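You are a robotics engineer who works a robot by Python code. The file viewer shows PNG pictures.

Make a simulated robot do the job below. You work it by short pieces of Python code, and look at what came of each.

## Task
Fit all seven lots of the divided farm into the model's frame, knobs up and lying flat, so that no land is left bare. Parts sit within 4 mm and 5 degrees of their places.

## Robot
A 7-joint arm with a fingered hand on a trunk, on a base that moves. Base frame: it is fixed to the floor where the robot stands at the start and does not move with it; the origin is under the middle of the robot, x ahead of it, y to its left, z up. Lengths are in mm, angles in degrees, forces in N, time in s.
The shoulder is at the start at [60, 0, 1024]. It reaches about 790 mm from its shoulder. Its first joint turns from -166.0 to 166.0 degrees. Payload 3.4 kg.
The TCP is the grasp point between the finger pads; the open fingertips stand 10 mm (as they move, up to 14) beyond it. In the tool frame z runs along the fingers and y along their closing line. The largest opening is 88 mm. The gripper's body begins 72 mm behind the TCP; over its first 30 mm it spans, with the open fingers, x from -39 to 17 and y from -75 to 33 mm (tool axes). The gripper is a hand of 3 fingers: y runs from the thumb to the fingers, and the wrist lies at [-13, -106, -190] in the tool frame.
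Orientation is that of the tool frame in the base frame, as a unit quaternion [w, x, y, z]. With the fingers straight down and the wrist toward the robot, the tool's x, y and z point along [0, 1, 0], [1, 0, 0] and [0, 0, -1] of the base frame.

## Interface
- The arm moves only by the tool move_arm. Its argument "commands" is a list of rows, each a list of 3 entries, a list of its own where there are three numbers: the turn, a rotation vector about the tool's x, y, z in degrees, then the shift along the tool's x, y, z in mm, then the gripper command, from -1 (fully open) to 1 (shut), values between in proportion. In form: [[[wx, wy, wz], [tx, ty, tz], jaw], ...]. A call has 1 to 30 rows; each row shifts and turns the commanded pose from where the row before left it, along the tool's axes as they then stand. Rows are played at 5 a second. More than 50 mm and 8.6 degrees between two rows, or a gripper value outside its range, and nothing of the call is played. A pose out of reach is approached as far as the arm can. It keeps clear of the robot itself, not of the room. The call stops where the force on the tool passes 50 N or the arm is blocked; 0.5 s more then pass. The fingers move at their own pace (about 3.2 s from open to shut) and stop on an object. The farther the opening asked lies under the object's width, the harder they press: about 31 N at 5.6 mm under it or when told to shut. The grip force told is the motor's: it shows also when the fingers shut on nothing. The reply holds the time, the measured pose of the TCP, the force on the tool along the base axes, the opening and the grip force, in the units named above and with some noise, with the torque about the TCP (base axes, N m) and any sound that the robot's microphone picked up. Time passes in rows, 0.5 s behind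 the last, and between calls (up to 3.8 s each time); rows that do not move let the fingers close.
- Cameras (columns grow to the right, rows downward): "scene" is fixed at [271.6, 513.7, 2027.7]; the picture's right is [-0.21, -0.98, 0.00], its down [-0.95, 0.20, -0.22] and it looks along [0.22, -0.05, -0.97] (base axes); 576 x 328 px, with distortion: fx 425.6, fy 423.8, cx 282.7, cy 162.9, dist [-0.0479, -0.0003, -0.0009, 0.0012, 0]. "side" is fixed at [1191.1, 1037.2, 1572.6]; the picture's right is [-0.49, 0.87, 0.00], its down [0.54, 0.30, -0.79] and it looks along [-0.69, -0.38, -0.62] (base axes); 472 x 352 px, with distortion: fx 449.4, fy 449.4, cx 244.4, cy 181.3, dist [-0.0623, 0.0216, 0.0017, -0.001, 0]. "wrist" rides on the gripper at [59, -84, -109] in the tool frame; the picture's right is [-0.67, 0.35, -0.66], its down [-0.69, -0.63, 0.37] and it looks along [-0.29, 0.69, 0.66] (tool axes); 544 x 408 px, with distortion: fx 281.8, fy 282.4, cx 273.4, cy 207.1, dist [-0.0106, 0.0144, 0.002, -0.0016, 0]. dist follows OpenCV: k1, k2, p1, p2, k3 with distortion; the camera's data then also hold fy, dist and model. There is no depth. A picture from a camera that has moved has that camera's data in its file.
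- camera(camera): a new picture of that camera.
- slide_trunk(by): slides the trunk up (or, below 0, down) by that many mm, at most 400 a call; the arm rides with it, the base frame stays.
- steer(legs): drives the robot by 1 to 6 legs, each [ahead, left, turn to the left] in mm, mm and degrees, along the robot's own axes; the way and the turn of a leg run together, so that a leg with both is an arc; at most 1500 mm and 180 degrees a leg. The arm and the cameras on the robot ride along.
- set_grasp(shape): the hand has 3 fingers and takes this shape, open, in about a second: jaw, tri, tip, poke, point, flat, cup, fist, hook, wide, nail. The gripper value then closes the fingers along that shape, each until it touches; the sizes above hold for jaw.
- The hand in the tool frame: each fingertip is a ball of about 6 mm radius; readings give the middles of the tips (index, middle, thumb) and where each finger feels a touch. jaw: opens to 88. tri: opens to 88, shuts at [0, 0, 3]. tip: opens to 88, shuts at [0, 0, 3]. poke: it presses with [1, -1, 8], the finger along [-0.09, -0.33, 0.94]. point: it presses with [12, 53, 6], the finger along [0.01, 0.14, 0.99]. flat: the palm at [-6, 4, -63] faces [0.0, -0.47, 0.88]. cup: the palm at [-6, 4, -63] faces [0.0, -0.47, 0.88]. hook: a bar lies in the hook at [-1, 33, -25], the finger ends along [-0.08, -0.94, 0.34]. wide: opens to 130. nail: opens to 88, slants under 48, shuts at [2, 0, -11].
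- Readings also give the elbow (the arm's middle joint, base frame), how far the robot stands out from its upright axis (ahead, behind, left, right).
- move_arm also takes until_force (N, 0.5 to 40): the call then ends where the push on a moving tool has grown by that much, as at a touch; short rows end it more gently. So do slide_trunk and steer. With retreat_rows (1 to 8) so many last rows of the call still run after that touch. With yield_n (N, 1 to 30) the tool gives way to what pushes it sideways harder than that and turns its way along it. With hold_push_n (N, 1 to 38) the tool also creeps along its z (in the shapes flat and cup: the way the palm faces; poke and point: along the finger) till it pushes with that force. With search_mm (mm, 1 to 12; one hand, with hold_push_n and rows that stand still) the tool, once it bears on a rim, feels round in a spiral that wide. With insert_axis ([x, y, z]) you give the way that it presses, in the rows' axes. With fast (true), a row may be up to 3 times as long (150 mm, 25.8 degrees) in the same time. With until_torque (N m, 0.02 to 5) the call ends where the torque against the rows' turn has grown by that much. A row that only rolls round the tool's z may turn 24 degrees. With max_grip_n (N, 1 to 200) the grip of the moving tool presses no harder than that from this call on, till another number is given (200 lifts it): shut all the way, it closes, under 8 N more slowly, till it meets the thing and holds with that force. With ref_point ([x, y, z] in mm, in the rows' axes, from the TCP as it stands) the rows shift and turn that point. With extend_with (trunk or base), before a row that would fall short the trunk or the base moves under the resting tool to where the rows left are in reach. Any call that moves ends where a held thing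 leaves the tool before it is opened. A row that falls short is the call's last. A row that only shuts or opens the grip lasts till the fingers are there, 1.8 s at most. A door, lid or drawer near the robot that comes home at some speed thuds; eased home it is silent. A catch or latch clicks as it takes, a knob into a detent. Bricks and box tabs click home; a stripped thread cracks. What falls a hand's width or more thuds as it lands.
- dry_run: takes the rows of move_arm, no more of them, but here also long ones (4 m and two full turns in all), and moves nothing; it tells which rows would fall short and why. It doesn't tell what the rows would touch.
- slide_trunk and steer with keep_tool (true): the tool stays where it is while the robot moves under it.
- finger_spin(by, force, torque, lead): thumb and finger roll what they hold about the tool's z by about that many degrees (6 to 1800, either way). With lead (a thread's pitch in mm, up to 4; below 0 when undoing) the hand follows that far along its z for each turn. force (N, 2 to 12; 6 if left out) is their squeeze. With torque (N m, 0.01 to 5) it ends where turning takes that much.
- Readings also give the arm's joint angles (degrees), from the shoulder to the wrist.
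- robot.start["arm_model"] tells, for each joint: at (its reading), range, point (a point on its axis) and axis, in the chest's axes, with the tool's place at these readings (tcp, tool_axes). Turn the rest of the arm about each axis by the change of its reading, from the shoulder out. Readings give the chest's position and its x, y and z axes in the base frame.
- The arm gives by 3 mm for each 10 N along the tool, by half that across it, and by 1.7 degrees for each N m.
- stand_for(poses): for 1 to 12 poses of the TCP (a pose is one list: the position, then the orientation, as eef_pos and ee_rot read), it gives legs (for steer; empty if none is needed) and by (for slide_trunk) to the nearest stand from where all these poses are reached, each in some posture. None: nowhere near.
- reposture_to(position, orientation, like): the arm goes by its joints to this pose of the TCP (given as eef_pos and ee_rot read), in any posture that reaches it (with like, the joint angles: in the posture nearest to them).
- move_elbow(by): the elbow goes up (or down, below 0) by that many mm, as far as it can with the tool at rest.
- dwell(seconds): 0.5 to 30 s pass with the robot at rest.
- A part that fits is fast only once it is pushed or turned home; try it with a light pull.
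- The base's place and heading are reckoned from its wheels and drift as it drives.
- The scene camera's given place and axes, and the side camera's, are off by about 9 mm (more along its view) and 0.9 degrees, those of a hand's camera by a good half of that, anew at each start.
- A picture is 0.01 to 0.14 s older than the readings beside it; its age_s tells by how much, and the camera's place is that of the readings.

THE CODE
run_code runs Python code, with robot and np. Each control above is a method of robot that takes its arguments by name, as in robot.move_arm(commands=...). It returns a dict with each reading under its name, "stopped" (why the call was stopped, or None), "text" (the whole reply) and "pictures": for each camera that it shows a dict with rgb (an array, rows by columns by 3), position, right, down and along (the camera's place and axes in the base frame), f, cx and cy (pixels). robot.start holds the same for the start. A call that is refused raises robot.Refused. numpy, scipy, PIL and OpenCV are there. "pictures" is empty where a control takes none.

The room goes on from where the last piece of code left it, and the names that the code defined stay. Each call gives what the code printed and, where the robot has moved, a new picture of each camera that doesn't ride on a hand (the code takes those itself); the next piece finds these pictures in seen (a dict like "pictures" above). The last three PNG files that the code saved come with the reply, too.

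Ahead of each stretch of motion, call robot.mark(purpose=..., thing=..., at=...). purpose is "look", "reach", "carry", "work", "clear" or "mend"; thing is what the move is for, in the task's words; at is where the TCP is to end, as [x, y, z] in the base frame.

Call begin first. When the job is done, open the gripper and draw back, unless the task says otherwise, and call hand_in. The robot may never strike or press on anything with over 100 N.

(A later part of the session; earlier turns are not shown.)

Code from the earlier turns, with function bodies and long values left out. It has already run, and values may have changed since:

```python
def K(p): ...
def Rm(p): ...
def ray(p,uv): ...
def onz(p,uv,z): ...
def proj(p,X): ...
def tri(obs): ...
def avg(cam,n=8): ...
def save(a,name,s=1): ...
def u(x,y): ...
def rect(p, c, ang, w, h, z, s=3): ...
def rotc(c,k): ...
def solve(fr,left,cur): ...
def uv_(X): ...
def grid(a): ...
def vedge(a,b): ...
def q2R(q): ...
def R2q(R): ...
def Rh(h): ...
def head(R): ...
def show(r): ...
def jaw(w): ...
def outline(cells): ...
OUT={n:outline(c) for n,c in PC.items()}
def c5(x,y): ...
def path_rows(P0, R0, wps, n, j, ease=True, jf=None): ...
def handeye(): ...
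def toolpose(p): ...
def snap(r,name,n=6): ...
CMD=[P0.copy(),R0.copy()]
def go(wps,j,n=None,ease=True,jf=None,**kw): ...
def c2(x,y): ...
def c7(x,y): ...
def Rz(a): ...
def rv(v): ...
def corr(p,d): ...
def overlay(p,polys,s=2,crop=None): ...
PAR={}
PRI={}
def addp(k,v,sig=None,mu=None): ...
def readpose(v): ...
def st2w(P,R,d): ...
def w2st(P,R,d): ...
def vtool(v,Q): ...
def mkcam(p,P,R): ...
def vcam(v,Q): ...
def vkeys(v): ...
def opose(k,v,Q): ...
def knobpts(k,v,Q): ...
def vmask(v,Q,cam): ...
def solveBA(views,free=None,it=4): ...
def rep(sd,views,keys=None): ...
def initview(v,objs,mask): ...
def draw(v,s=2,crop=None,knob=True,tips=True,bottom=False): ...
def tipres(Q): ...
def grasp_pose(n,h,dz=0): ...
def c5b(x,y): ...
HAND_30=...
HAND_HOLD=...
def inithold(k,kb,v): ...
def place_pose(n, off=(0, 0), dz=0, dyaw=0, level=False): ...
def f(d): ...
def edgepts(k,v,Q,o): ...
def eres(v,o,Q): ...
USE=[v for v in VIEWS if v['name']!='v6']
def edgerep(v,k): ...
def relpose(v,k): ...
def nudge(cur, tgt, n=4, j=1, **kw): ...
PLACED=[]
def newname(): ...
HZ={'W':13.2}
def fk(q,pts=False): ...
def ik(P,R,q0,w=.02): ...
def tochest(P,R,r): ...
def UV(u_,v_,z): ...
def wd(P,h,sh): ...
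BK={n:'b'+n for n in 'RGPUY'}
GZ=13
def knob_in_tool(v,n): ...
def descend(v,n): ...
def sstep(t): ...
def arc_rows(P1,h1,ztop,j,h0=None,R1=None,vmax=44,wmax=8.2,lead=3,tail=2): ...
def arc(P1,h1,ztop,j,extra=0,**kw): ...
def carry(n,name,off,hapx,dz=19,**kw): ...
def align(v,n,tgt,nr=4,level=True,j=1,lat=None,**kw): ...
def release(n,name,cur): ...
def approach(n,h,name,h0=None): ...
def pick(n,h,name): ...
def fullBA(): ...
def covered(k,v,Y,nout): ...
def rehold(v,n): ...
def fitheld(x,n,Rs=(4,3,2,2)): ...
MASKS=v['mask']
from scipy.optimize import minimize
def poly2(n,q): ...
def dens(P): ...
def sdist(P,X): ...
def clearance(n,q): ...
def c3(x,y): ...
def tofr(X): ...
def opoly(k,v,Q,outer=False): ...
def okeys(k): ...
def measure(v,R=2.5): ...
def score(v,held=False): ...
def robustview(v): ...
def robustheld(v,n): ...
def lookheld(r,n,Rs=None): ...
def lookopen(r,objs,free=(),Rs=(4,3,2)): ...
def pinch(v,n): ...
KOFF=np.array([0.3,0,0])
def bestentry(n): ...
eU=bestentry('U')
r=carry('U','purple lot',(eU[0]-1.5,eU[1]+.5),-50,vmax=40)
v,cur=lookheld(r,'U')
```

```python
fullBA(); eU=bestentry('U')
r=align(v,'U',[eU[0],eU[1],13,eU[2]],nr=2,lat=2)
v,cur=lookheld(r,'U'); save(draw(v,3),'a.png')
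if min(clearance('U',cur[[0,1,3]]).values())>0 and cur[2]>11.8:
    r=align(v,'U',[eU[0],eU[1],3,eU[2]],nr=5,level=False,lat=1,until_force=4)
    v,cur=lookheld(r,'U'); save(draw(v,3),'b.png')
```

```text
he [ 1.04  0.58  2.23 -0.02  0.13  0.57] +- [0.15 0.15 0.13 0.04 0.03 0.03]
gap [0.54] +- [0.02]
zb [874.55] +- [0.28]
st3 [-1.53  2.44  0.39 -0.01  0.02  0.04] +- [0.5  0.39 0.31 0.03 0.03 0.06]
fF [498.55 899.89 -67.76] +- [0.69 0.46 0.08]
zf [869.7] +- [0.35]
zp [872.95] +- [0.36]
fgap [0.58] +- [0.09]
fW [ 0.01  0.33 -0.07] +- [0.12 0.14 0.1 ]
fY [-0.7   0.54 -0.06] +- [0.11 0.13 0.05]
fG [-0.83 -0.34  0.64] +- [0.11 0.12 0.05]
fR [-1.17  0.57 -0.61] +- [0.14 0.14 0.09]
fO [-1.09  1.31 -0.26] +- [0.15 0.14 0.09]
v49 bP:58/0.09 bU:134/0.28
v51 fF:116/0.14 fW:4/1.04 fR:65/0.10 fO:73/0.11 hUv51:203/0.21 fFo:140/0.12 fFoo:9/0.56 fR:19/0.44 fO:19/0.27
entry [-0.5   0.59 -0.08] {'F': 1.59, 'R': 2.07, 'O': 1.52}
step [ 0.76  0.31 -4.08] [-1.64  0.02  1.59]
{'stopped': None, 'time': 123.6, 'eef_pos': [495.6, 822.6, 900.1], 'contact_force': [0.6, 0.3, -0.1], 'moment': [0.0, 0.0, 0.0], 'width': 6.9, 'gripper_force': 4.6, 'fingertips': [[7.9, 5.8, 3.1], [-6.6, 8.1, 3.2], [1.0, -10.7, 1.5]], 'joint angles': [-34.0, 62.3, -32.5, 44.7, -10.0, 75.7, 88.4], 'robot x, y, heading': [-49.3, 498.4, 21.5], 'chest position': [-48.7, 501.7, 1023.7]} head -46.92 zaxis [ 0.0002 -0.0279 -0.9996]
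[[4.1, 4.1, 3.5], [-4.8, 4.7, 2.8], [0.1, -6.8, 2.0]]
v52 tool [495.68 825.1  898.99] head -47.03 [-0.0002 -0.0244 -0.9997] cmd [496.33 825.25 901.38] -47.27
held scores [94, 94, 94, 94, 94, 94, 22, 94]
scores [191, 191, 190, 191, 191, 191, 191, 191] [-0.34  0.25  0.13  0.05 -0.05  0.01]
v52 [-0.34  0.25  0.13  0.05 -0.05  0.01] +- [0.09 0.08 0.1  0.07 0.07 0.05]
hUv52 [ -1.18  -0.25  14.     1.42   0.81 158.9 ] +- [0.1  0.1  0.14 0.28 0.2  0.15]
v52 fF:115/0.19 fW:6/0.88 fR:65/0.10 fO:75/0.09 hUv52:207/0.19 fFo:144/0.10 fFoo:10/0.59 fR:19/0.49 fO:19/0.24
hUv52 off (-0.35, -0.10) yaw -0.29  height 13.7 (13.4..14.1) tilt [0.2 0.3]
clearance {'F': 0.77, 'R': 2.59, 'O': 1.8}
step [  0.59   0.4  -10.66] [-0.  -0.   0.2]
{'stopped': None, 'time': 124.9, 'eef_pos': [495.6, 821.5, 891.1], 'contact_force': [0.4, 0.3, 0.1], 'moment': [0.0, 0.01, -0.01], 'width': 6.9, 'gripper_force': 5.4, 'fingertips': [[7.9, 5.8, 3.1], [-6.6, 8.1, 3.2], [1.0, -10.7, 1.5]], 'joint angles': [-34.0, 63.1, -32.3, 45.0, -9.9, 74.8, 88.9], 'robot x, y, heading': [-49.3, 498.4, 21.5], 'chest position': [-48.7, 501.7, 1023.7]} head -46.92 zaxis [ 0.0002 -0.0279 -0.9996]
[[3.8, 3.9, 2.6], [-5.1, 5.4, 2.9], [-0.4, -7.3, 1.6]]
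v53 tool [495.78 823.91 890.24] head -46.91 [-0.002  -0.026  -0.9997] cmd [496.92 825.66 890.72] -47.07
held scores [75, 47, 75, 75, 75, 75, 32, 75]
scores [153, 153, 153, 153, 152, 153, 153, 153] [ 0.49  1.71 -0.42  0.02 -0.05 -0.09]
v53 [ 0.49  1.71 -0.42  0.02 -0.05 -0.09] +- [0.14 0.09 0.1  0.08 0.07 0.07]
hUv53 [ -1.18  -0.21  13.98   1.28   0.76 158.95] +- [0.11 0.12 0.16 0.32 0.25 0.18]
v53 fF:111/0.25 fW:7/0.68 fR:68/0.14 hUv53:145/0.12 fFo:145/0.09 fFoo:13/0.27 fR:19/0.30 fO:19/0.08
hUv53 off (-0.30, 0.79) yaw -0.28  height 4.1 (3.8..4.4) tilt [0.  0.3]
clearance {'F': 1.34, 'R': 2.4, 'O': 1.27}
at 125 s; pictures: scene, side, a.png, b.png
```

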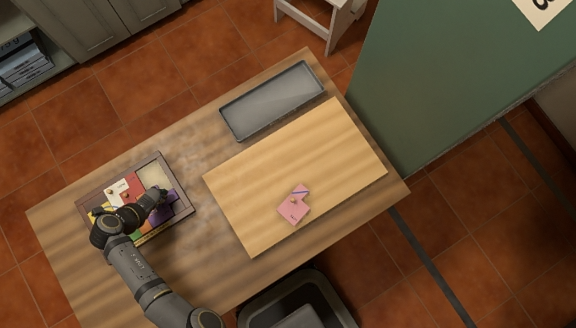

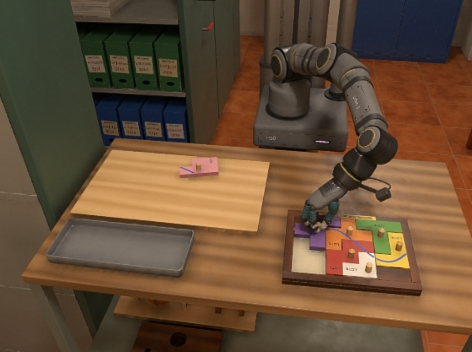

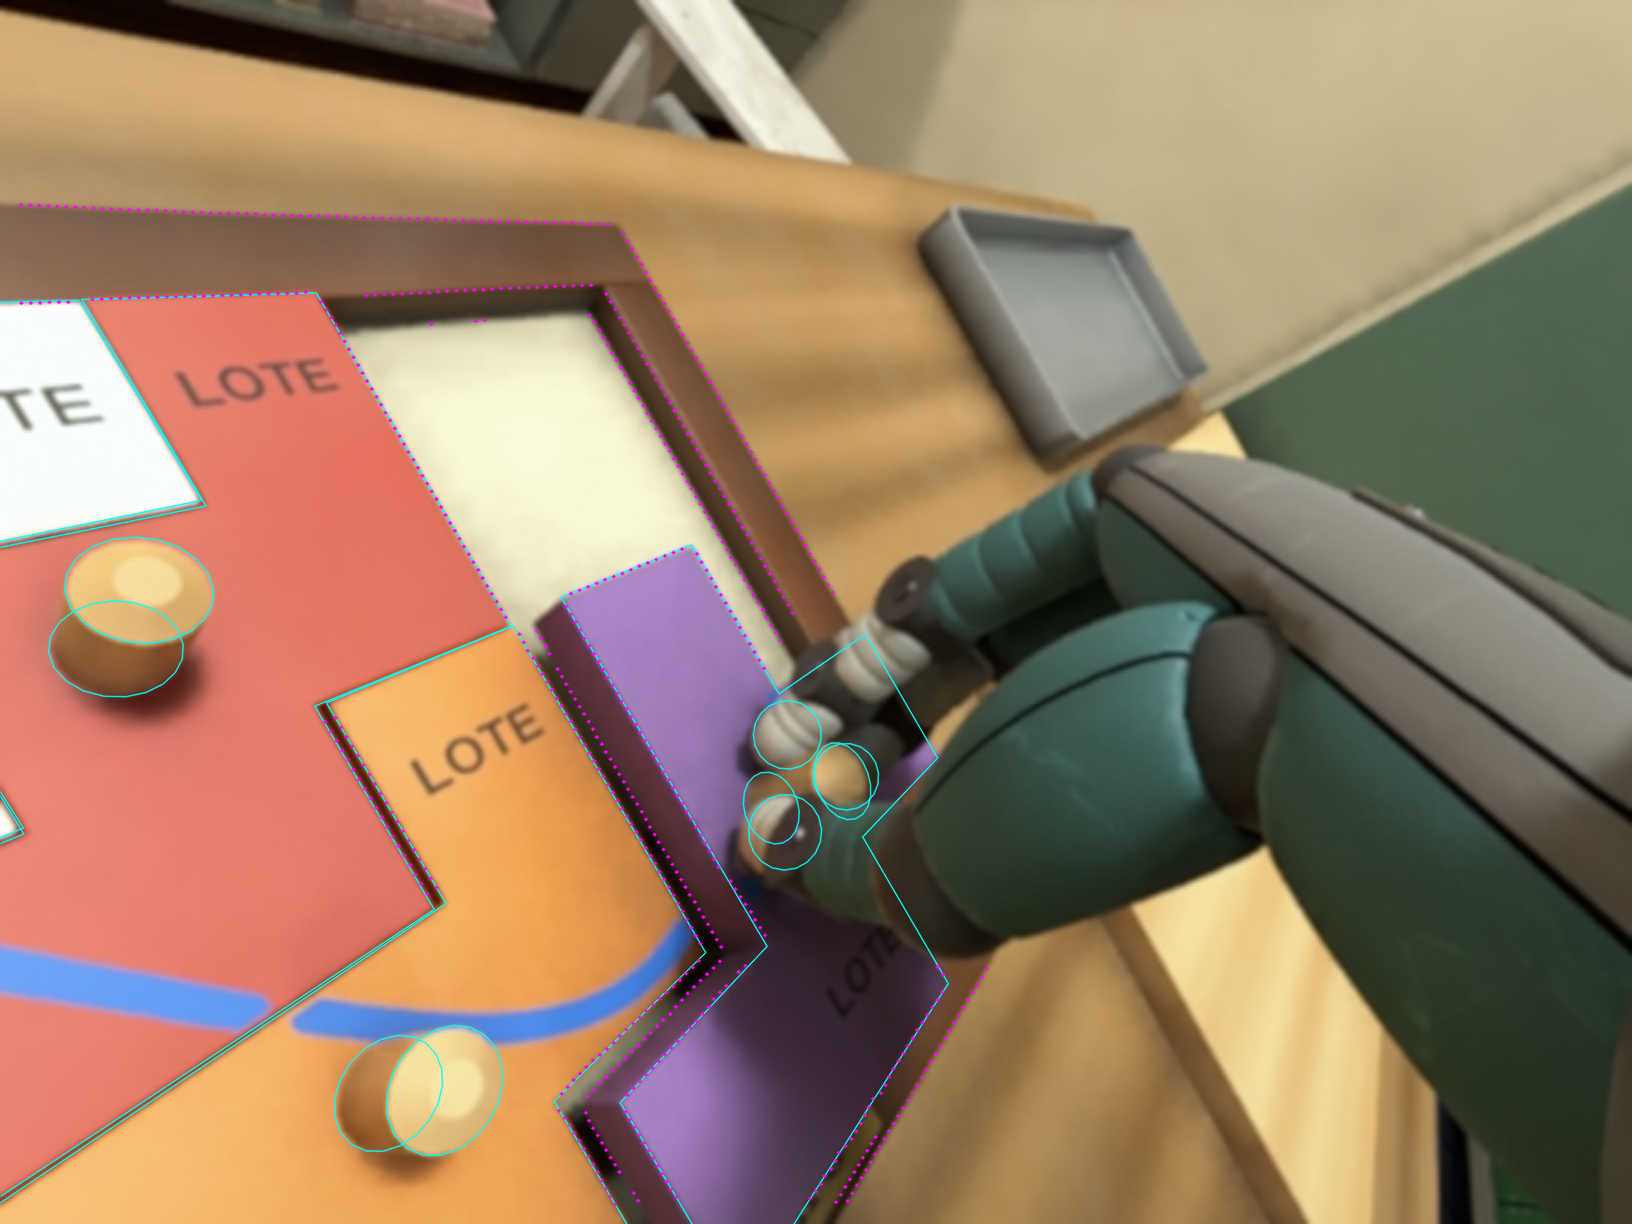

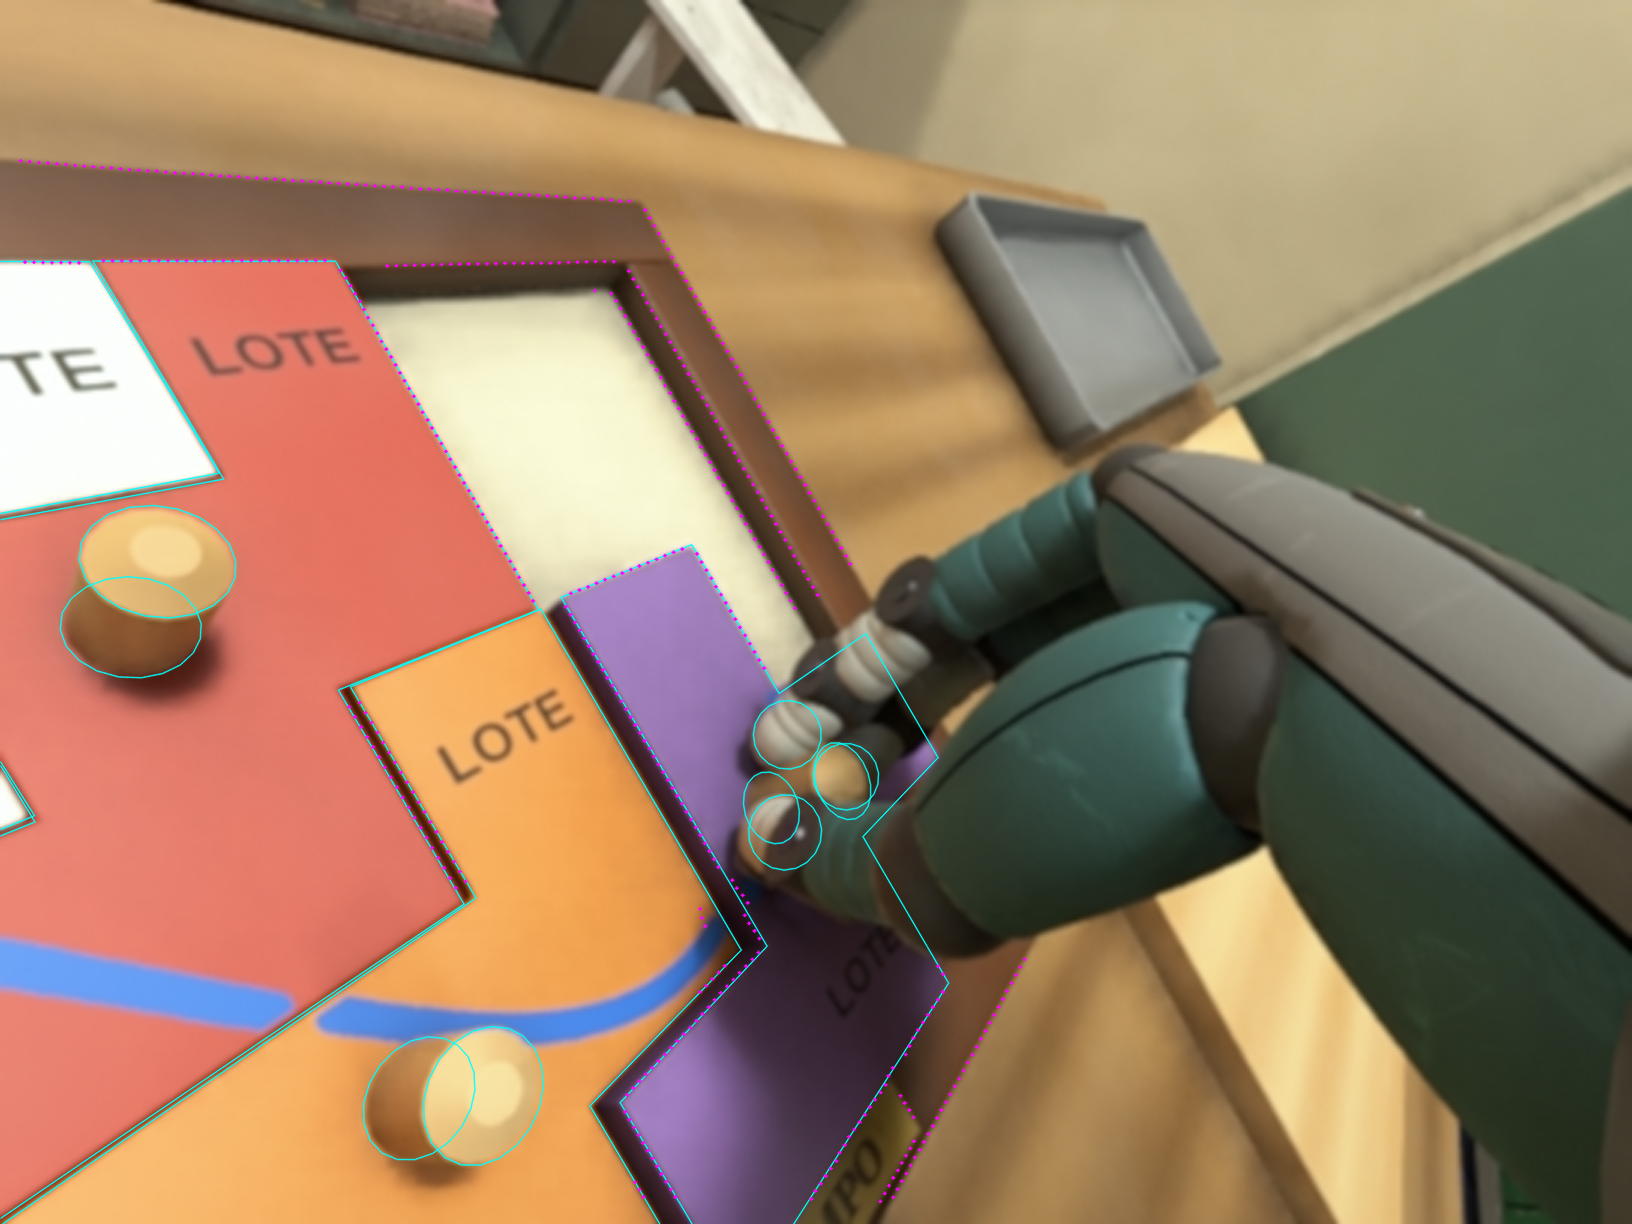

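```python
r=align(v,'U',[-1.3,-0.8,-0.1,0],nr=3,level=False,lat=2)
v,cur=lookheld(r,'U'); save(draw(v,3),'a.png')
```

```text
step [-1.85  0.33 -4.23] [-0.   -0.    0.28]
{'stopped': None, 'time': 125.8, 'eef_pos': [494.7, 823.2, 886.0], 'contact_force': [1.2, 0.4, 0.7], 'moment': [0.01, 0.0, -0.01], 'width': 5.1, 'gripper_force': 4.7, 'fingertips': [[6.5, 6.1, 2.8], [-6.6, 8.1, 3.2], [-0.2, -10.6, 3.0]], 'joint angles': [-34.7, 62.6, -32.4, 46.9, -10.1, 73.3, 89.1], 'robot x, y, heading': [-49.3, 498.4, 21.5], 'chest position': [-48.7, 501.7, 1023.8]} head -46.45 zaxis [ 0.0022 -0.0271 -0.9996]
[[4.5, 4.4, 3.3], [-5.4, 5.8, 2.6], [-0.8, -7.0, 2.9]]
v54 tool [494.56 824.35 886.56] head -46.36 [ 0.0017 -0.0268 -0.9996] cmd [495.07 825.99 886.49] -46.78
held scores [50, 42, 57, 76, 70, 54, 52, 33]
scores [154, 154, 154, 154, 154, 154, 154, 154] [-0.29 -0.04  0.32  0.01 -0.01 -0.07]
v54 [-0.29 -0.04  0.32  0.01 -0.01 -0.07] +- [0.14 0.09 0.09 0.08 0.07 0.06]
hUv54 [ -1.06  -1.31  13.6   -0.73   1.12 159.21] +- [0.11 0.11 0.15 0.36 0.28 0.18]
v54 fF:112/0.24 fW:8/0.70 fR:67/0.13 hUv54:138/0.23 fFo:147/0.10 fFoo:15/0.26 fR:19/0.28 fO:19/0.08
hUv54 off (-1.70, -0.89) yaw 0.53  height 0.1 (-2.1..1.9) tilt [-1.8 -0.8]
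clearance {'F': -0.24, 'R': 2.18, 'O': -0.21}
at 126 s; pictures: scene, side, a.png
```

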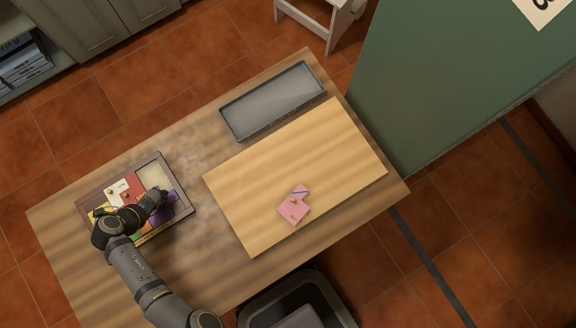

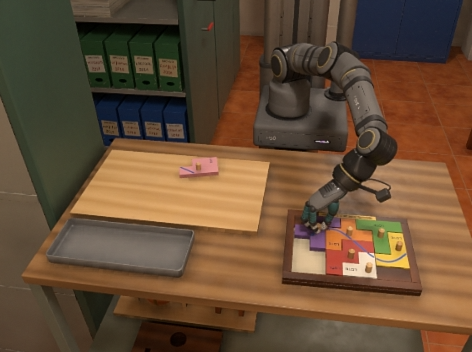

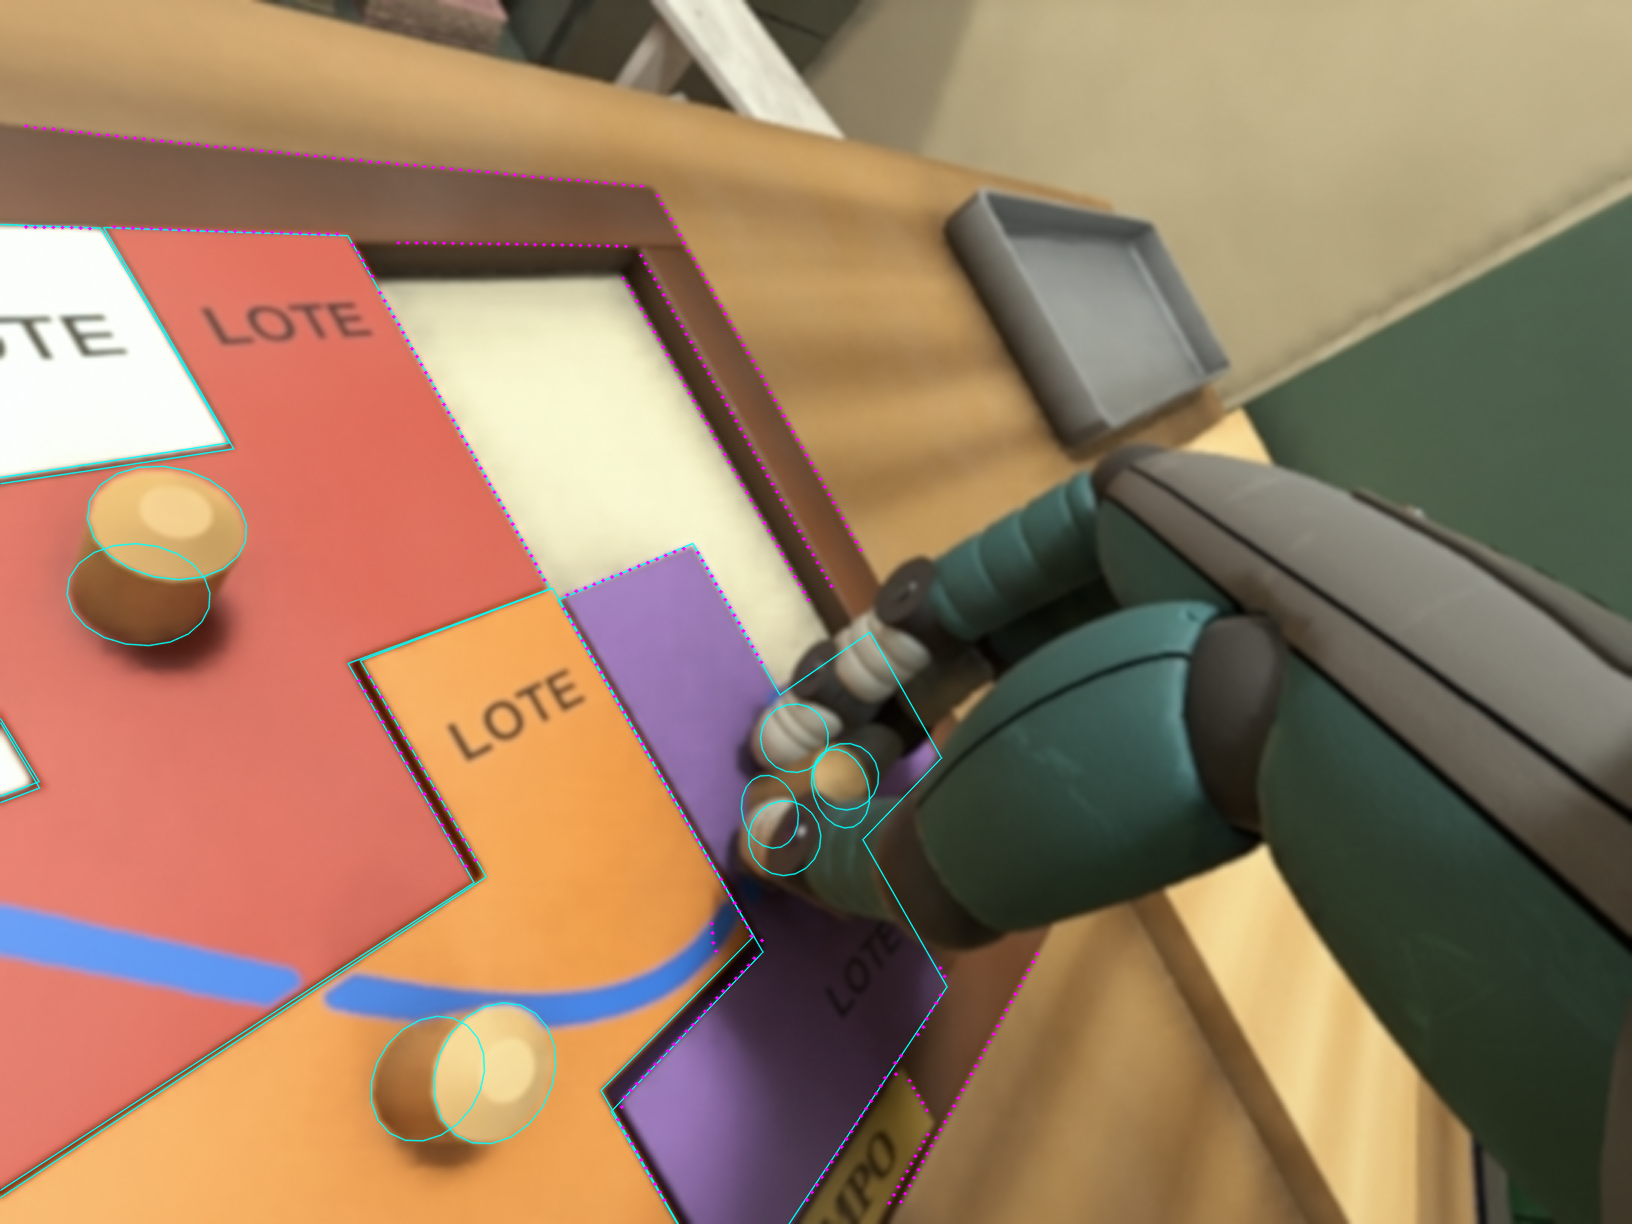

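```python
USE.remove(v) if any(x is v for x in USE[-1:]) and False else USE.pop()
cur=np.array([-1.2,-0.7,0,0.1])
v=release('U','purple lot',cur); save(draw(v,3),'a.png'); fullBA()
KOFF=np.array([0.6,0,0])
r,v=pick('P',102,'pink lot')
```

```text
{'stopped': None, 'time': 127.4, 'eef_pos': [494.3, 823.2, 885.6], 'contact_force': [0.2, 0.2, 0.3], 'moment': [-0.01, -0.01, 0.03], 'width': 27.6, 'gripper_force': 0.2, 'fingertips': [[7.7, 20.5, 3.2], [-7.2, 20.1, 2.4], [-0.2, -22.9, 2.5]], 'joint angles': [-34.7, 62.6, -32.4, 47.0, -10.1, 73.3, 89.2], 'robot x, y, heading': [-49.3, 498.4, 21.5], 'chest position': [-48.8, 501.7, 1023.7]} head -46.41 zaxis [ 0.0004 -0.0279 -0.9996]
v55 tool [494.14 824.2  886.16] head -46.38 [ 0.0009 -0.027  -0.9996] cmd [495.07 825.99 886.49] -46.78
scores [208, 208, 202, 208, 202, 209, 208, 204] [-0.26 -0.05  0.31  0.03 -0.02 -0.1 ]
fU [-0.84 -0.58  0.09] +- [0.13 0.1  0.15]
v55 [-0.17 -0.05  0.36 -0.01  0.   -0.09] +- [0.09 0.07 0.08 0.06 0.06 0.05]
v55 fF:112/0.23 fW:8/0.54 fR:69/0.17 fO:2/0.36 fU:63/0.26 fFo:144/0.11 fFoo:33/0.49 fR:19/0.31 fO:45/0.13 fU:26/0.11
he [ 1.06  0.58  2.28 -0.03  0.14  0.57] +- [0.15 0.14 0.13 0.04 0.03 0.03]
gap [0.54] +- [0.01]
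zb [874.53] +- [0.28]
st3 [-1.52  2.41  0.43 -0.01  0.02  0.04] +- [0.5  0.39 0.31 0.03 0.03 0.06]
fF [498.59 899.8  -67.76] +- [0.68 0.45 0.08]
zf [869.67] +- [0.35]
zp [872.95] +- [0.35]
fgap [0.63] +- [0.09]
fW [ 0.03  0.25 -0.15] +- [0.12 0.12 0.09]
fY [-0.72  0.5  -0.05] +- [0.11 0.12 0.05]
fG [-0.84 -0.39  0.63] +- [0.11 0.11 0.05]
fR [-1.15  0.6  -0.51] +- [0.13 0.11 0.06]
fO [-1.07  1.32 -0.29] +- [0.13 0.12 0.07]
fU [-0.77 -0.64  0.11] +- [0.18 0.14 0.15]
v53 fF:111/0.19 fW:7/0.18 fR:68/0.06 hUv53:145/0.12 fFo:145/0.09 fFoo:13/0.07 fR:19/0.12 fO:19/0.05
v55 fF:112/0.21 fW:8/0.10 fR:69/0.08 fO:2/0.13 fU:63/0.14 fFo:144/0.10 fFoo:33/0.17 fR:19/0.09 fO:45/0.08 fU:26/0.14
24 rows
{'stopped': None, 'time': 132.8, 'eef_pos': [434.1, 460.0, 913.3], 'contact_force': [0.0, -0.2, -0.4], 'moment': [-0.01, 0.0, -0.02], 'width': 27.7, 'gripper_force': 0.1, 'fingertips': [[7.7, 20.5, 3.2], [-7.2, 20.1, 2.4], [-0.2, -22.9, 2.5]], 'joint angles': [58.1, 42.2, 26.2, 75.2, 15.7, 83.4, -120.6], 'robot x, y, heading': [-49.3, 498.4, 21.5], 'chest position': [-47.3, 500.6, 1024.2]} head 102.29 zaxis [ 0.0018  0.0022 -1.    ]
None
v56 tool [435.01 460.2  913.52] head 102.30 [ 0.0017  0.0028 -1.    ] cmd [433.17 463.89 913.06] 102.00
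scores [65, 65, 65, 65, 65, 65, 65, 65] [ 0.11 -0.17 -0.03  0.01  0.   -0.04]
bP [431.09 466.46 -53.27] +- [0.81 0.83 0.18]
v56 [-0.    0.    0.16 -0.   -0.01 -0.  ] +- [0.8  0.8  0.36 0.1  0.1  0.1 ]
v56 bP:130/0.18
step [ 0.24  4.25 26.41]
{'stopped': None, 'time': 134.6, 'eef_pos': [432.8, 464.1, 887.1], 'contact_force': [-0.1, 0.0, -0.2], 'moment': [0.01, -0.01, -0.02], 'width': 27.7, 'gripper_force': 0.0, 'fingertips': [[7.7, 20.5, 3.2], [-7.2, 20.1, 2.4], [-0.2, -22.9, 2.5]], 'joint angles': [57.9, 43.8, 25.9, 77.9, 15.3, 79.4, -122.0], 'robot x, y, heading': [-49.3, 498.4, 21.5], 'chest position': [-47.3, 500.6, 1024.2]} head 102.17 zaxis [ 0.0018  0.0022 -1.    ]
v57 tool [433.54 465.57 887.96] head 102.29 [ 0.0029  0.0019 -1.    ] cmd [432.04 468.   886.64] 102.00
scores [59, 59, 58, 58, 58, 58, 59, 58] [-0.61  0.48 -0.14 -0.02 -0.04  0.01]
bP [431.72 465.88 -53.33] +- [0.8  0.84 0.19]
v57 [-0.    0.   -0.25 -0.01 -0.03 -0.  ] +- [0.8  0.8  0.33 0.1  0.1  0.1 ]
v57 bP:129/0.21
knob in tool [-0.1  -0.66 12.79]
{'stopped': None, 'time': 136.2, 'eef_pos': [431.4, 466.6, 886.2], 'contact_force': [0.0, 0.3, 0.0], 'moment': [0.02, -0.01, -0.01], 'width': 6.0, 'gripper_force': 3.8, 'fingertips': [[7.2, 10.3, 4.2], [-6.9, 9.8, 2.6], [0.0, -8.4, 1.6]], 'joint angles': [57.9, 43.8, 25.9, 78.0, 15.4, 79.3, -121.9], 'robot x, y, heading': [-49.3, 498.4, 21.5], 'chest position': [-47.3, 500.7, 1024.2]} head 102.17 zaxis [ 0.0018  0.0022 -1.    ]
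[[4.7, 5.9, 4.1], [-3.9, 5.6, 3.5], [0.4, -5.0, 3.0]]
v58 tool [433.72 465.66 887.53] head 102.25 [ 0.0025  0.001  -1.    ] cmd [432.04 468.   886.64] 102.00
held scores [82, 49, 65, 52, 82, 63, 30, 81]
v58 [ 0.  0.  0.  0. -0. -0.] +- [0.5 0.5 0.5 0.1 0.1 0.1]
hPv58 [ -0.18   2.34  12.74  -0.09   0.44 116.66] +- [0.11 0.11 0.18 0.31 0.33 0.15]
v58 hPv58:215/0.30
at 136 s; pictures: scene, side, a.png, b.png, c.png
```

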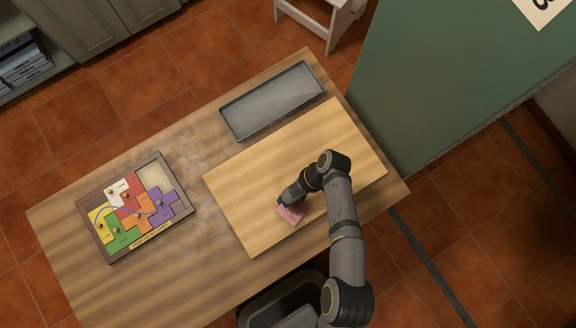

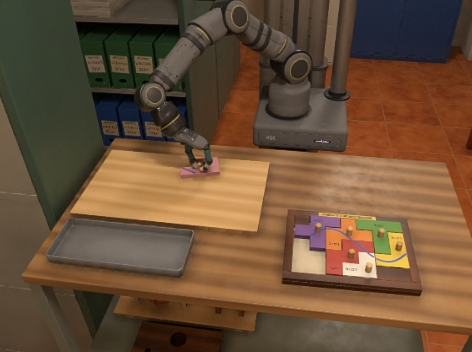

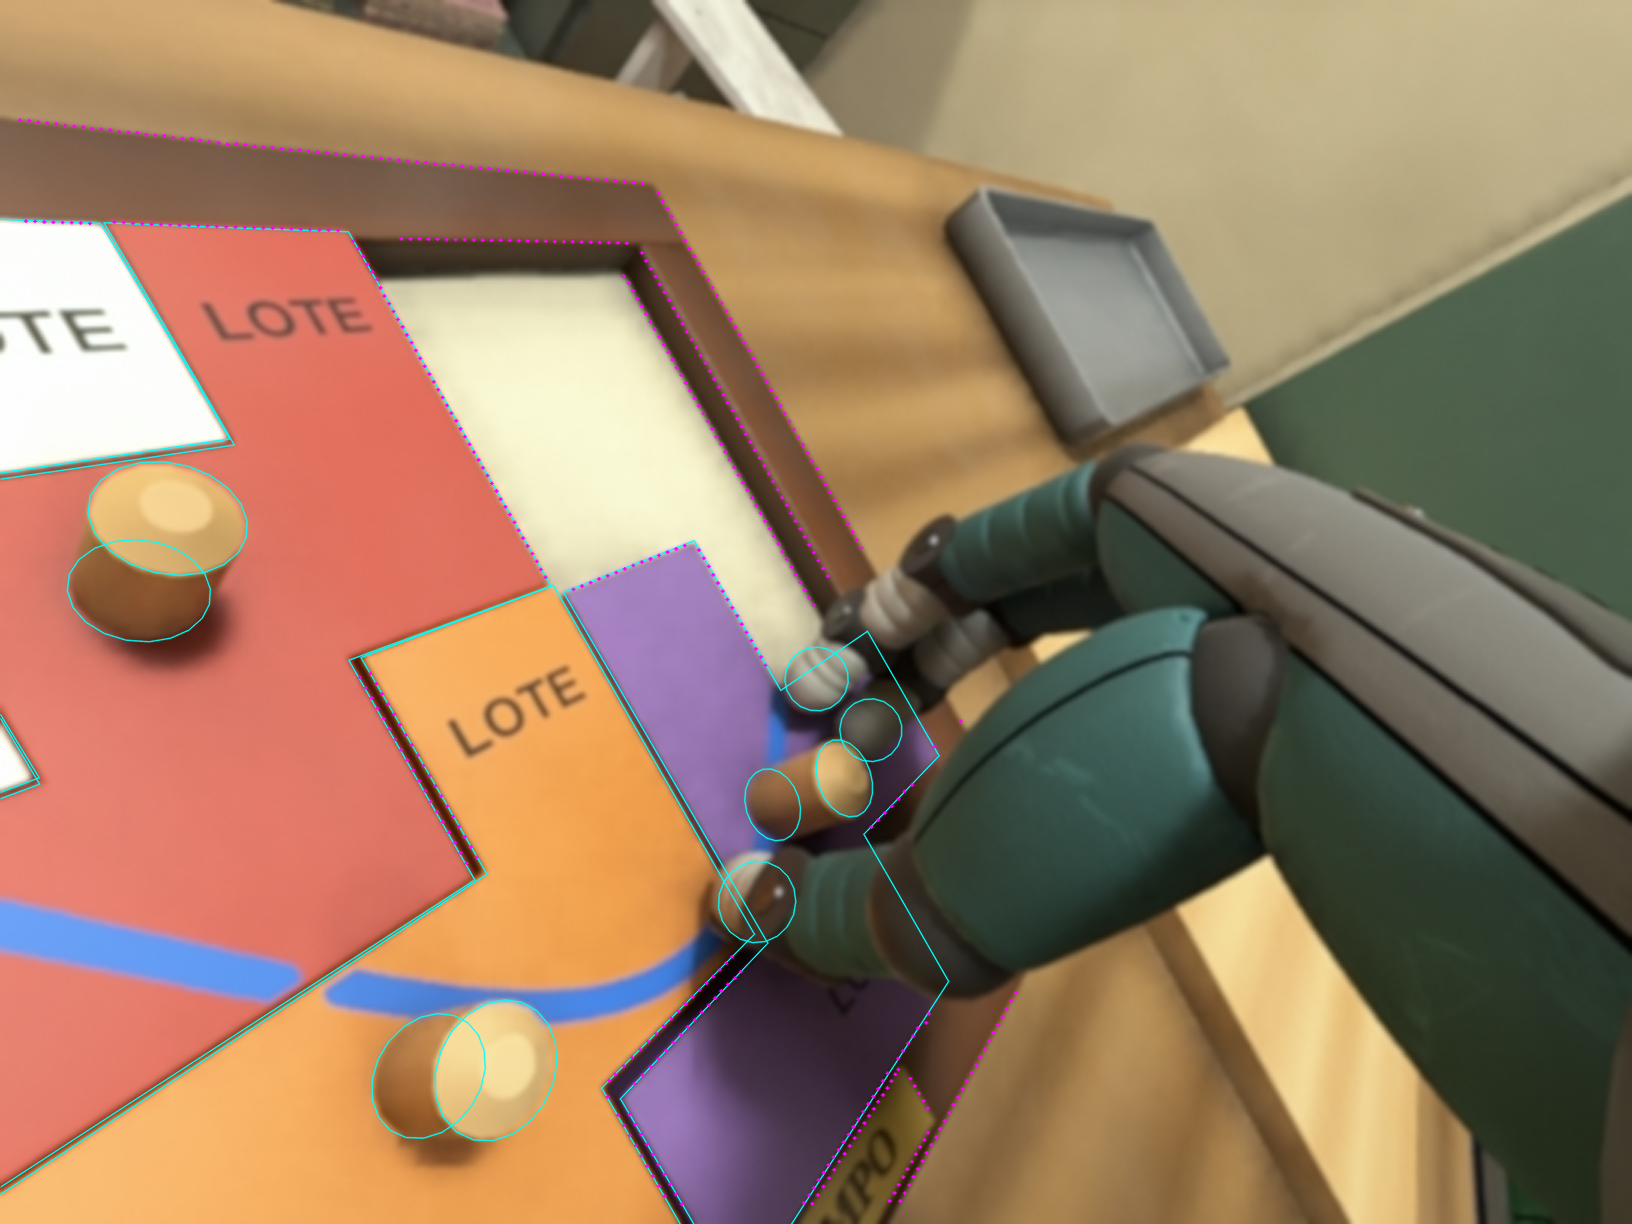

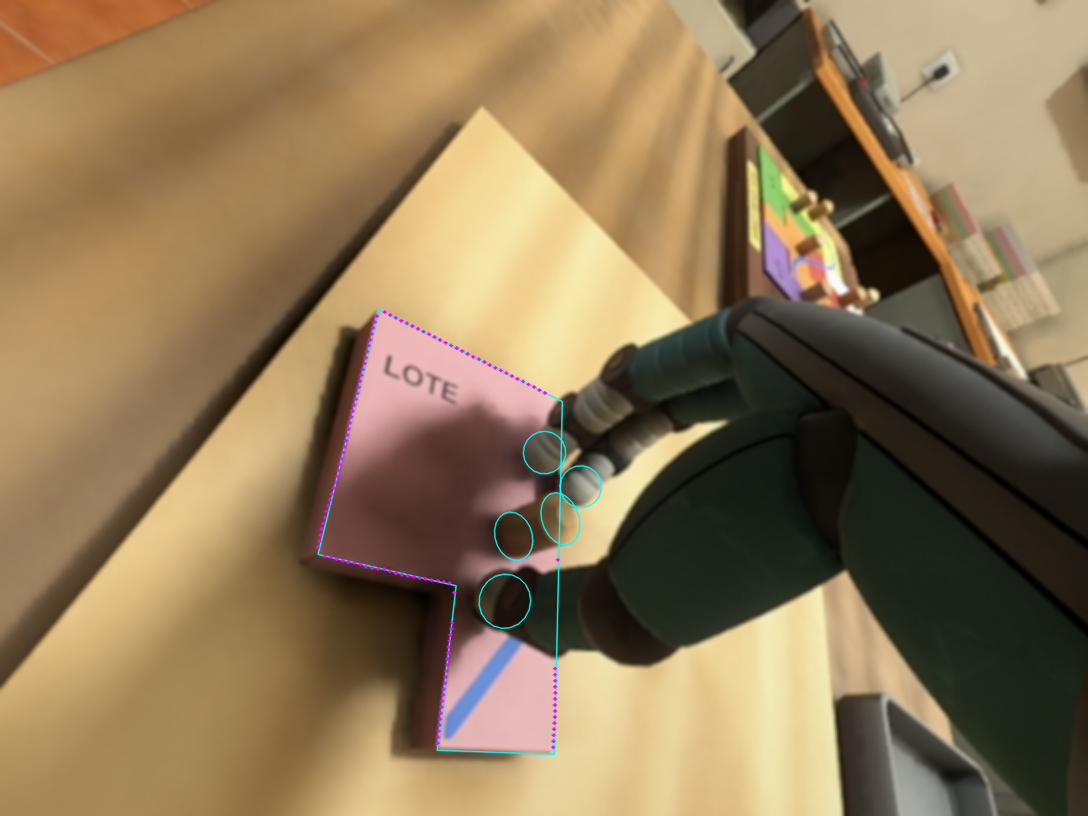

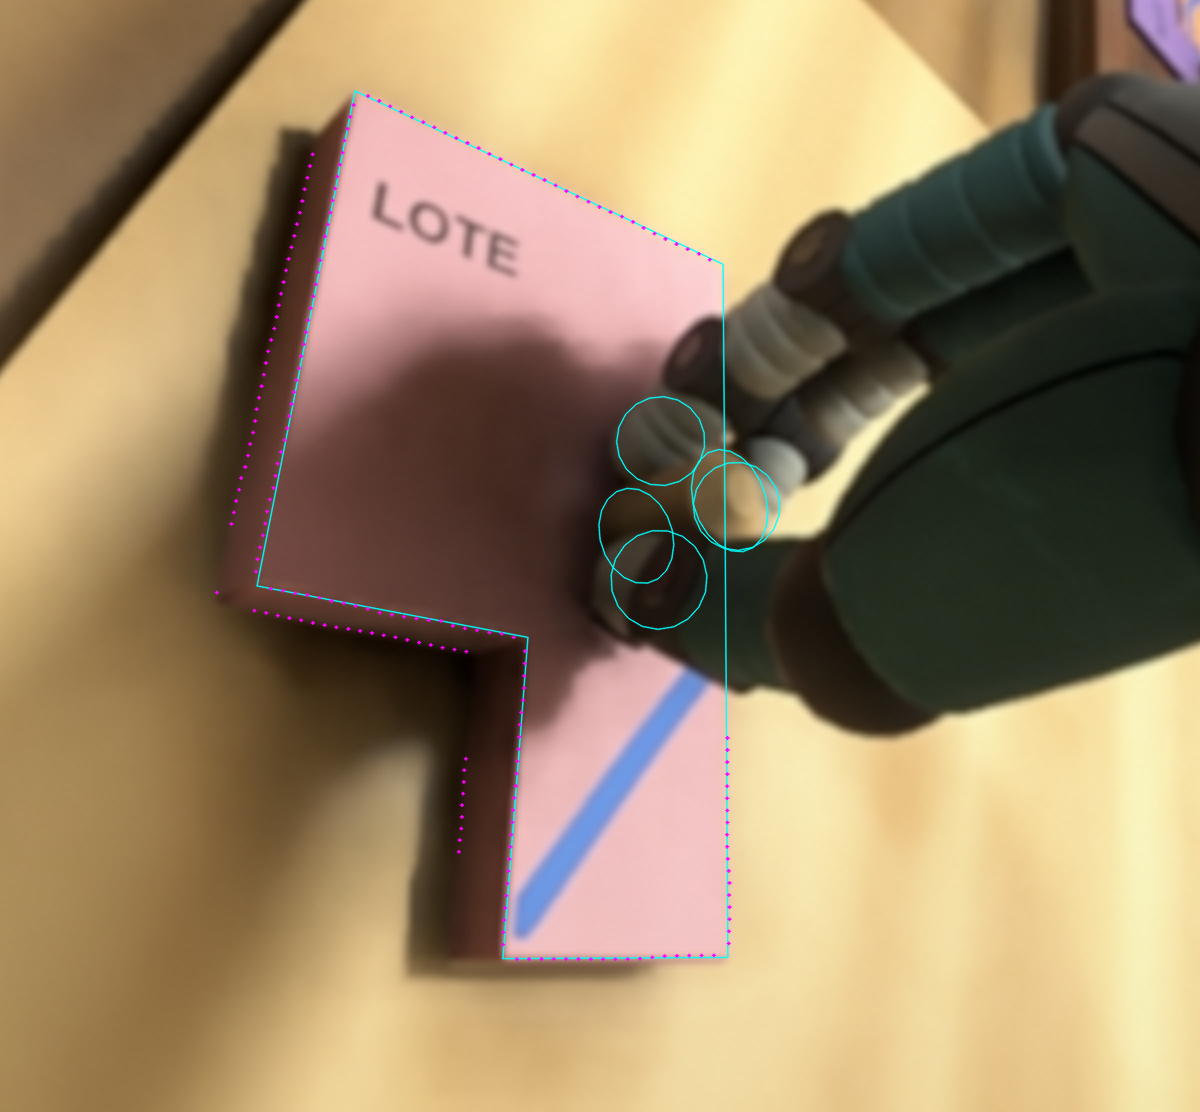

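```python
eP=bestentry('P')
PAR['hP']+=[-1.0,-0.5,-0.2,2,-6,0]
Pp,Rp=place_pose('P',(eP[0]-1.0,eP[1]+.5),22,level=True)
robot.mark(purpose='carry',thing='pink lot',at=list(map(float,place_pose('P')[0].round(1))))
r=arc(Pp,head(Rp),938,1,extra=22,R1=Rp,vmax=40); BK.pop('P')
v,cur=lookheld(r,'P'); edgerep(v,'hP'+v['name']); save(draw(v,3),'a.png')
```

```text
entry [-0.28 -0.25 -0.03] {'F': 1.4, 'R': 1.54, 'O': 1.61, 'U': 1.37}
21 rows
{'stopped': None, 'time': 141.6, 'eef_pos': [566.7, 815.1, 907.2], 'contact_force': [-0.1, -0.3, 0.0], 'moment': [-0.02, -0.02, -0.04], 'width': 6.0, 'gripper_force': 4.8, 'fingertips': [[7.3, 7.9, 2.9], [-7.6, 9.0, 3.0], [0.0, -8.4, 1.6]], 'joint angles': [-24.1, 51.2, -26.0, 62.3, 0.9, 34.9, 40.1], 'robot x, y, heading': [-49.3, 498.4, 21.5], 'chest position': [-48.6, 502.9, 1024.4]} head -4.14 zaxis [ 0.0358  0.0934 -0.995 ]
[[3.6, 6.2, 2.4], [-4.7, 5.6, 3.3], [0.2, -5.1, 3.8]]
v59 tool [566.66 816.2  906.48] head -4.24 [ 0.0369  0.0926 -0.995 ] cmd [567.77 817.17 907.1 ] -4.56
held scores [108, 95, 54, 28, 102, 39, 13, 108]
scores [118, 118, 114, 118, 119, 101, 117, 118] [ 0.61  0.59 -0.57 -0.1   0.03  0.07]
v59 [ 0.62  0.58 -0.58 -0.1   0.03  0.07] +- [0.14 0.09 0.16 0.08 0.09 0.07]
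hPv59 [ -1.42   1.66  12.41   2.66  -5.69 113.65] +- [0.08 0.21 0.22 0.24 0.26 0.15]
v59 fW:34/0.18 fR:55/0.25 fU:55/0.32 hPv59:219/0.18 fFo:70/0.11 fR:19/0.72 fO:33/0.66 fU:14/0.52
hPv59 off (0.05, -1.20) yaw -2.56  height 21.6 (20.7..22.5) tilt [0.1 1. ]
clearance {'F': -1.11, 'R': 1.74, 'O': 1.67, 'U': -0.29}
v59 hPv59  e0:37/-0.04 e0L:37/0.27 e1:22/-0.03 e1L:22/0.47 e2:25/0.00 e2L:25/0.23 e4:20/0.14 e5:31/0.04
at 142 s; pictures: scene, side, a.png
```

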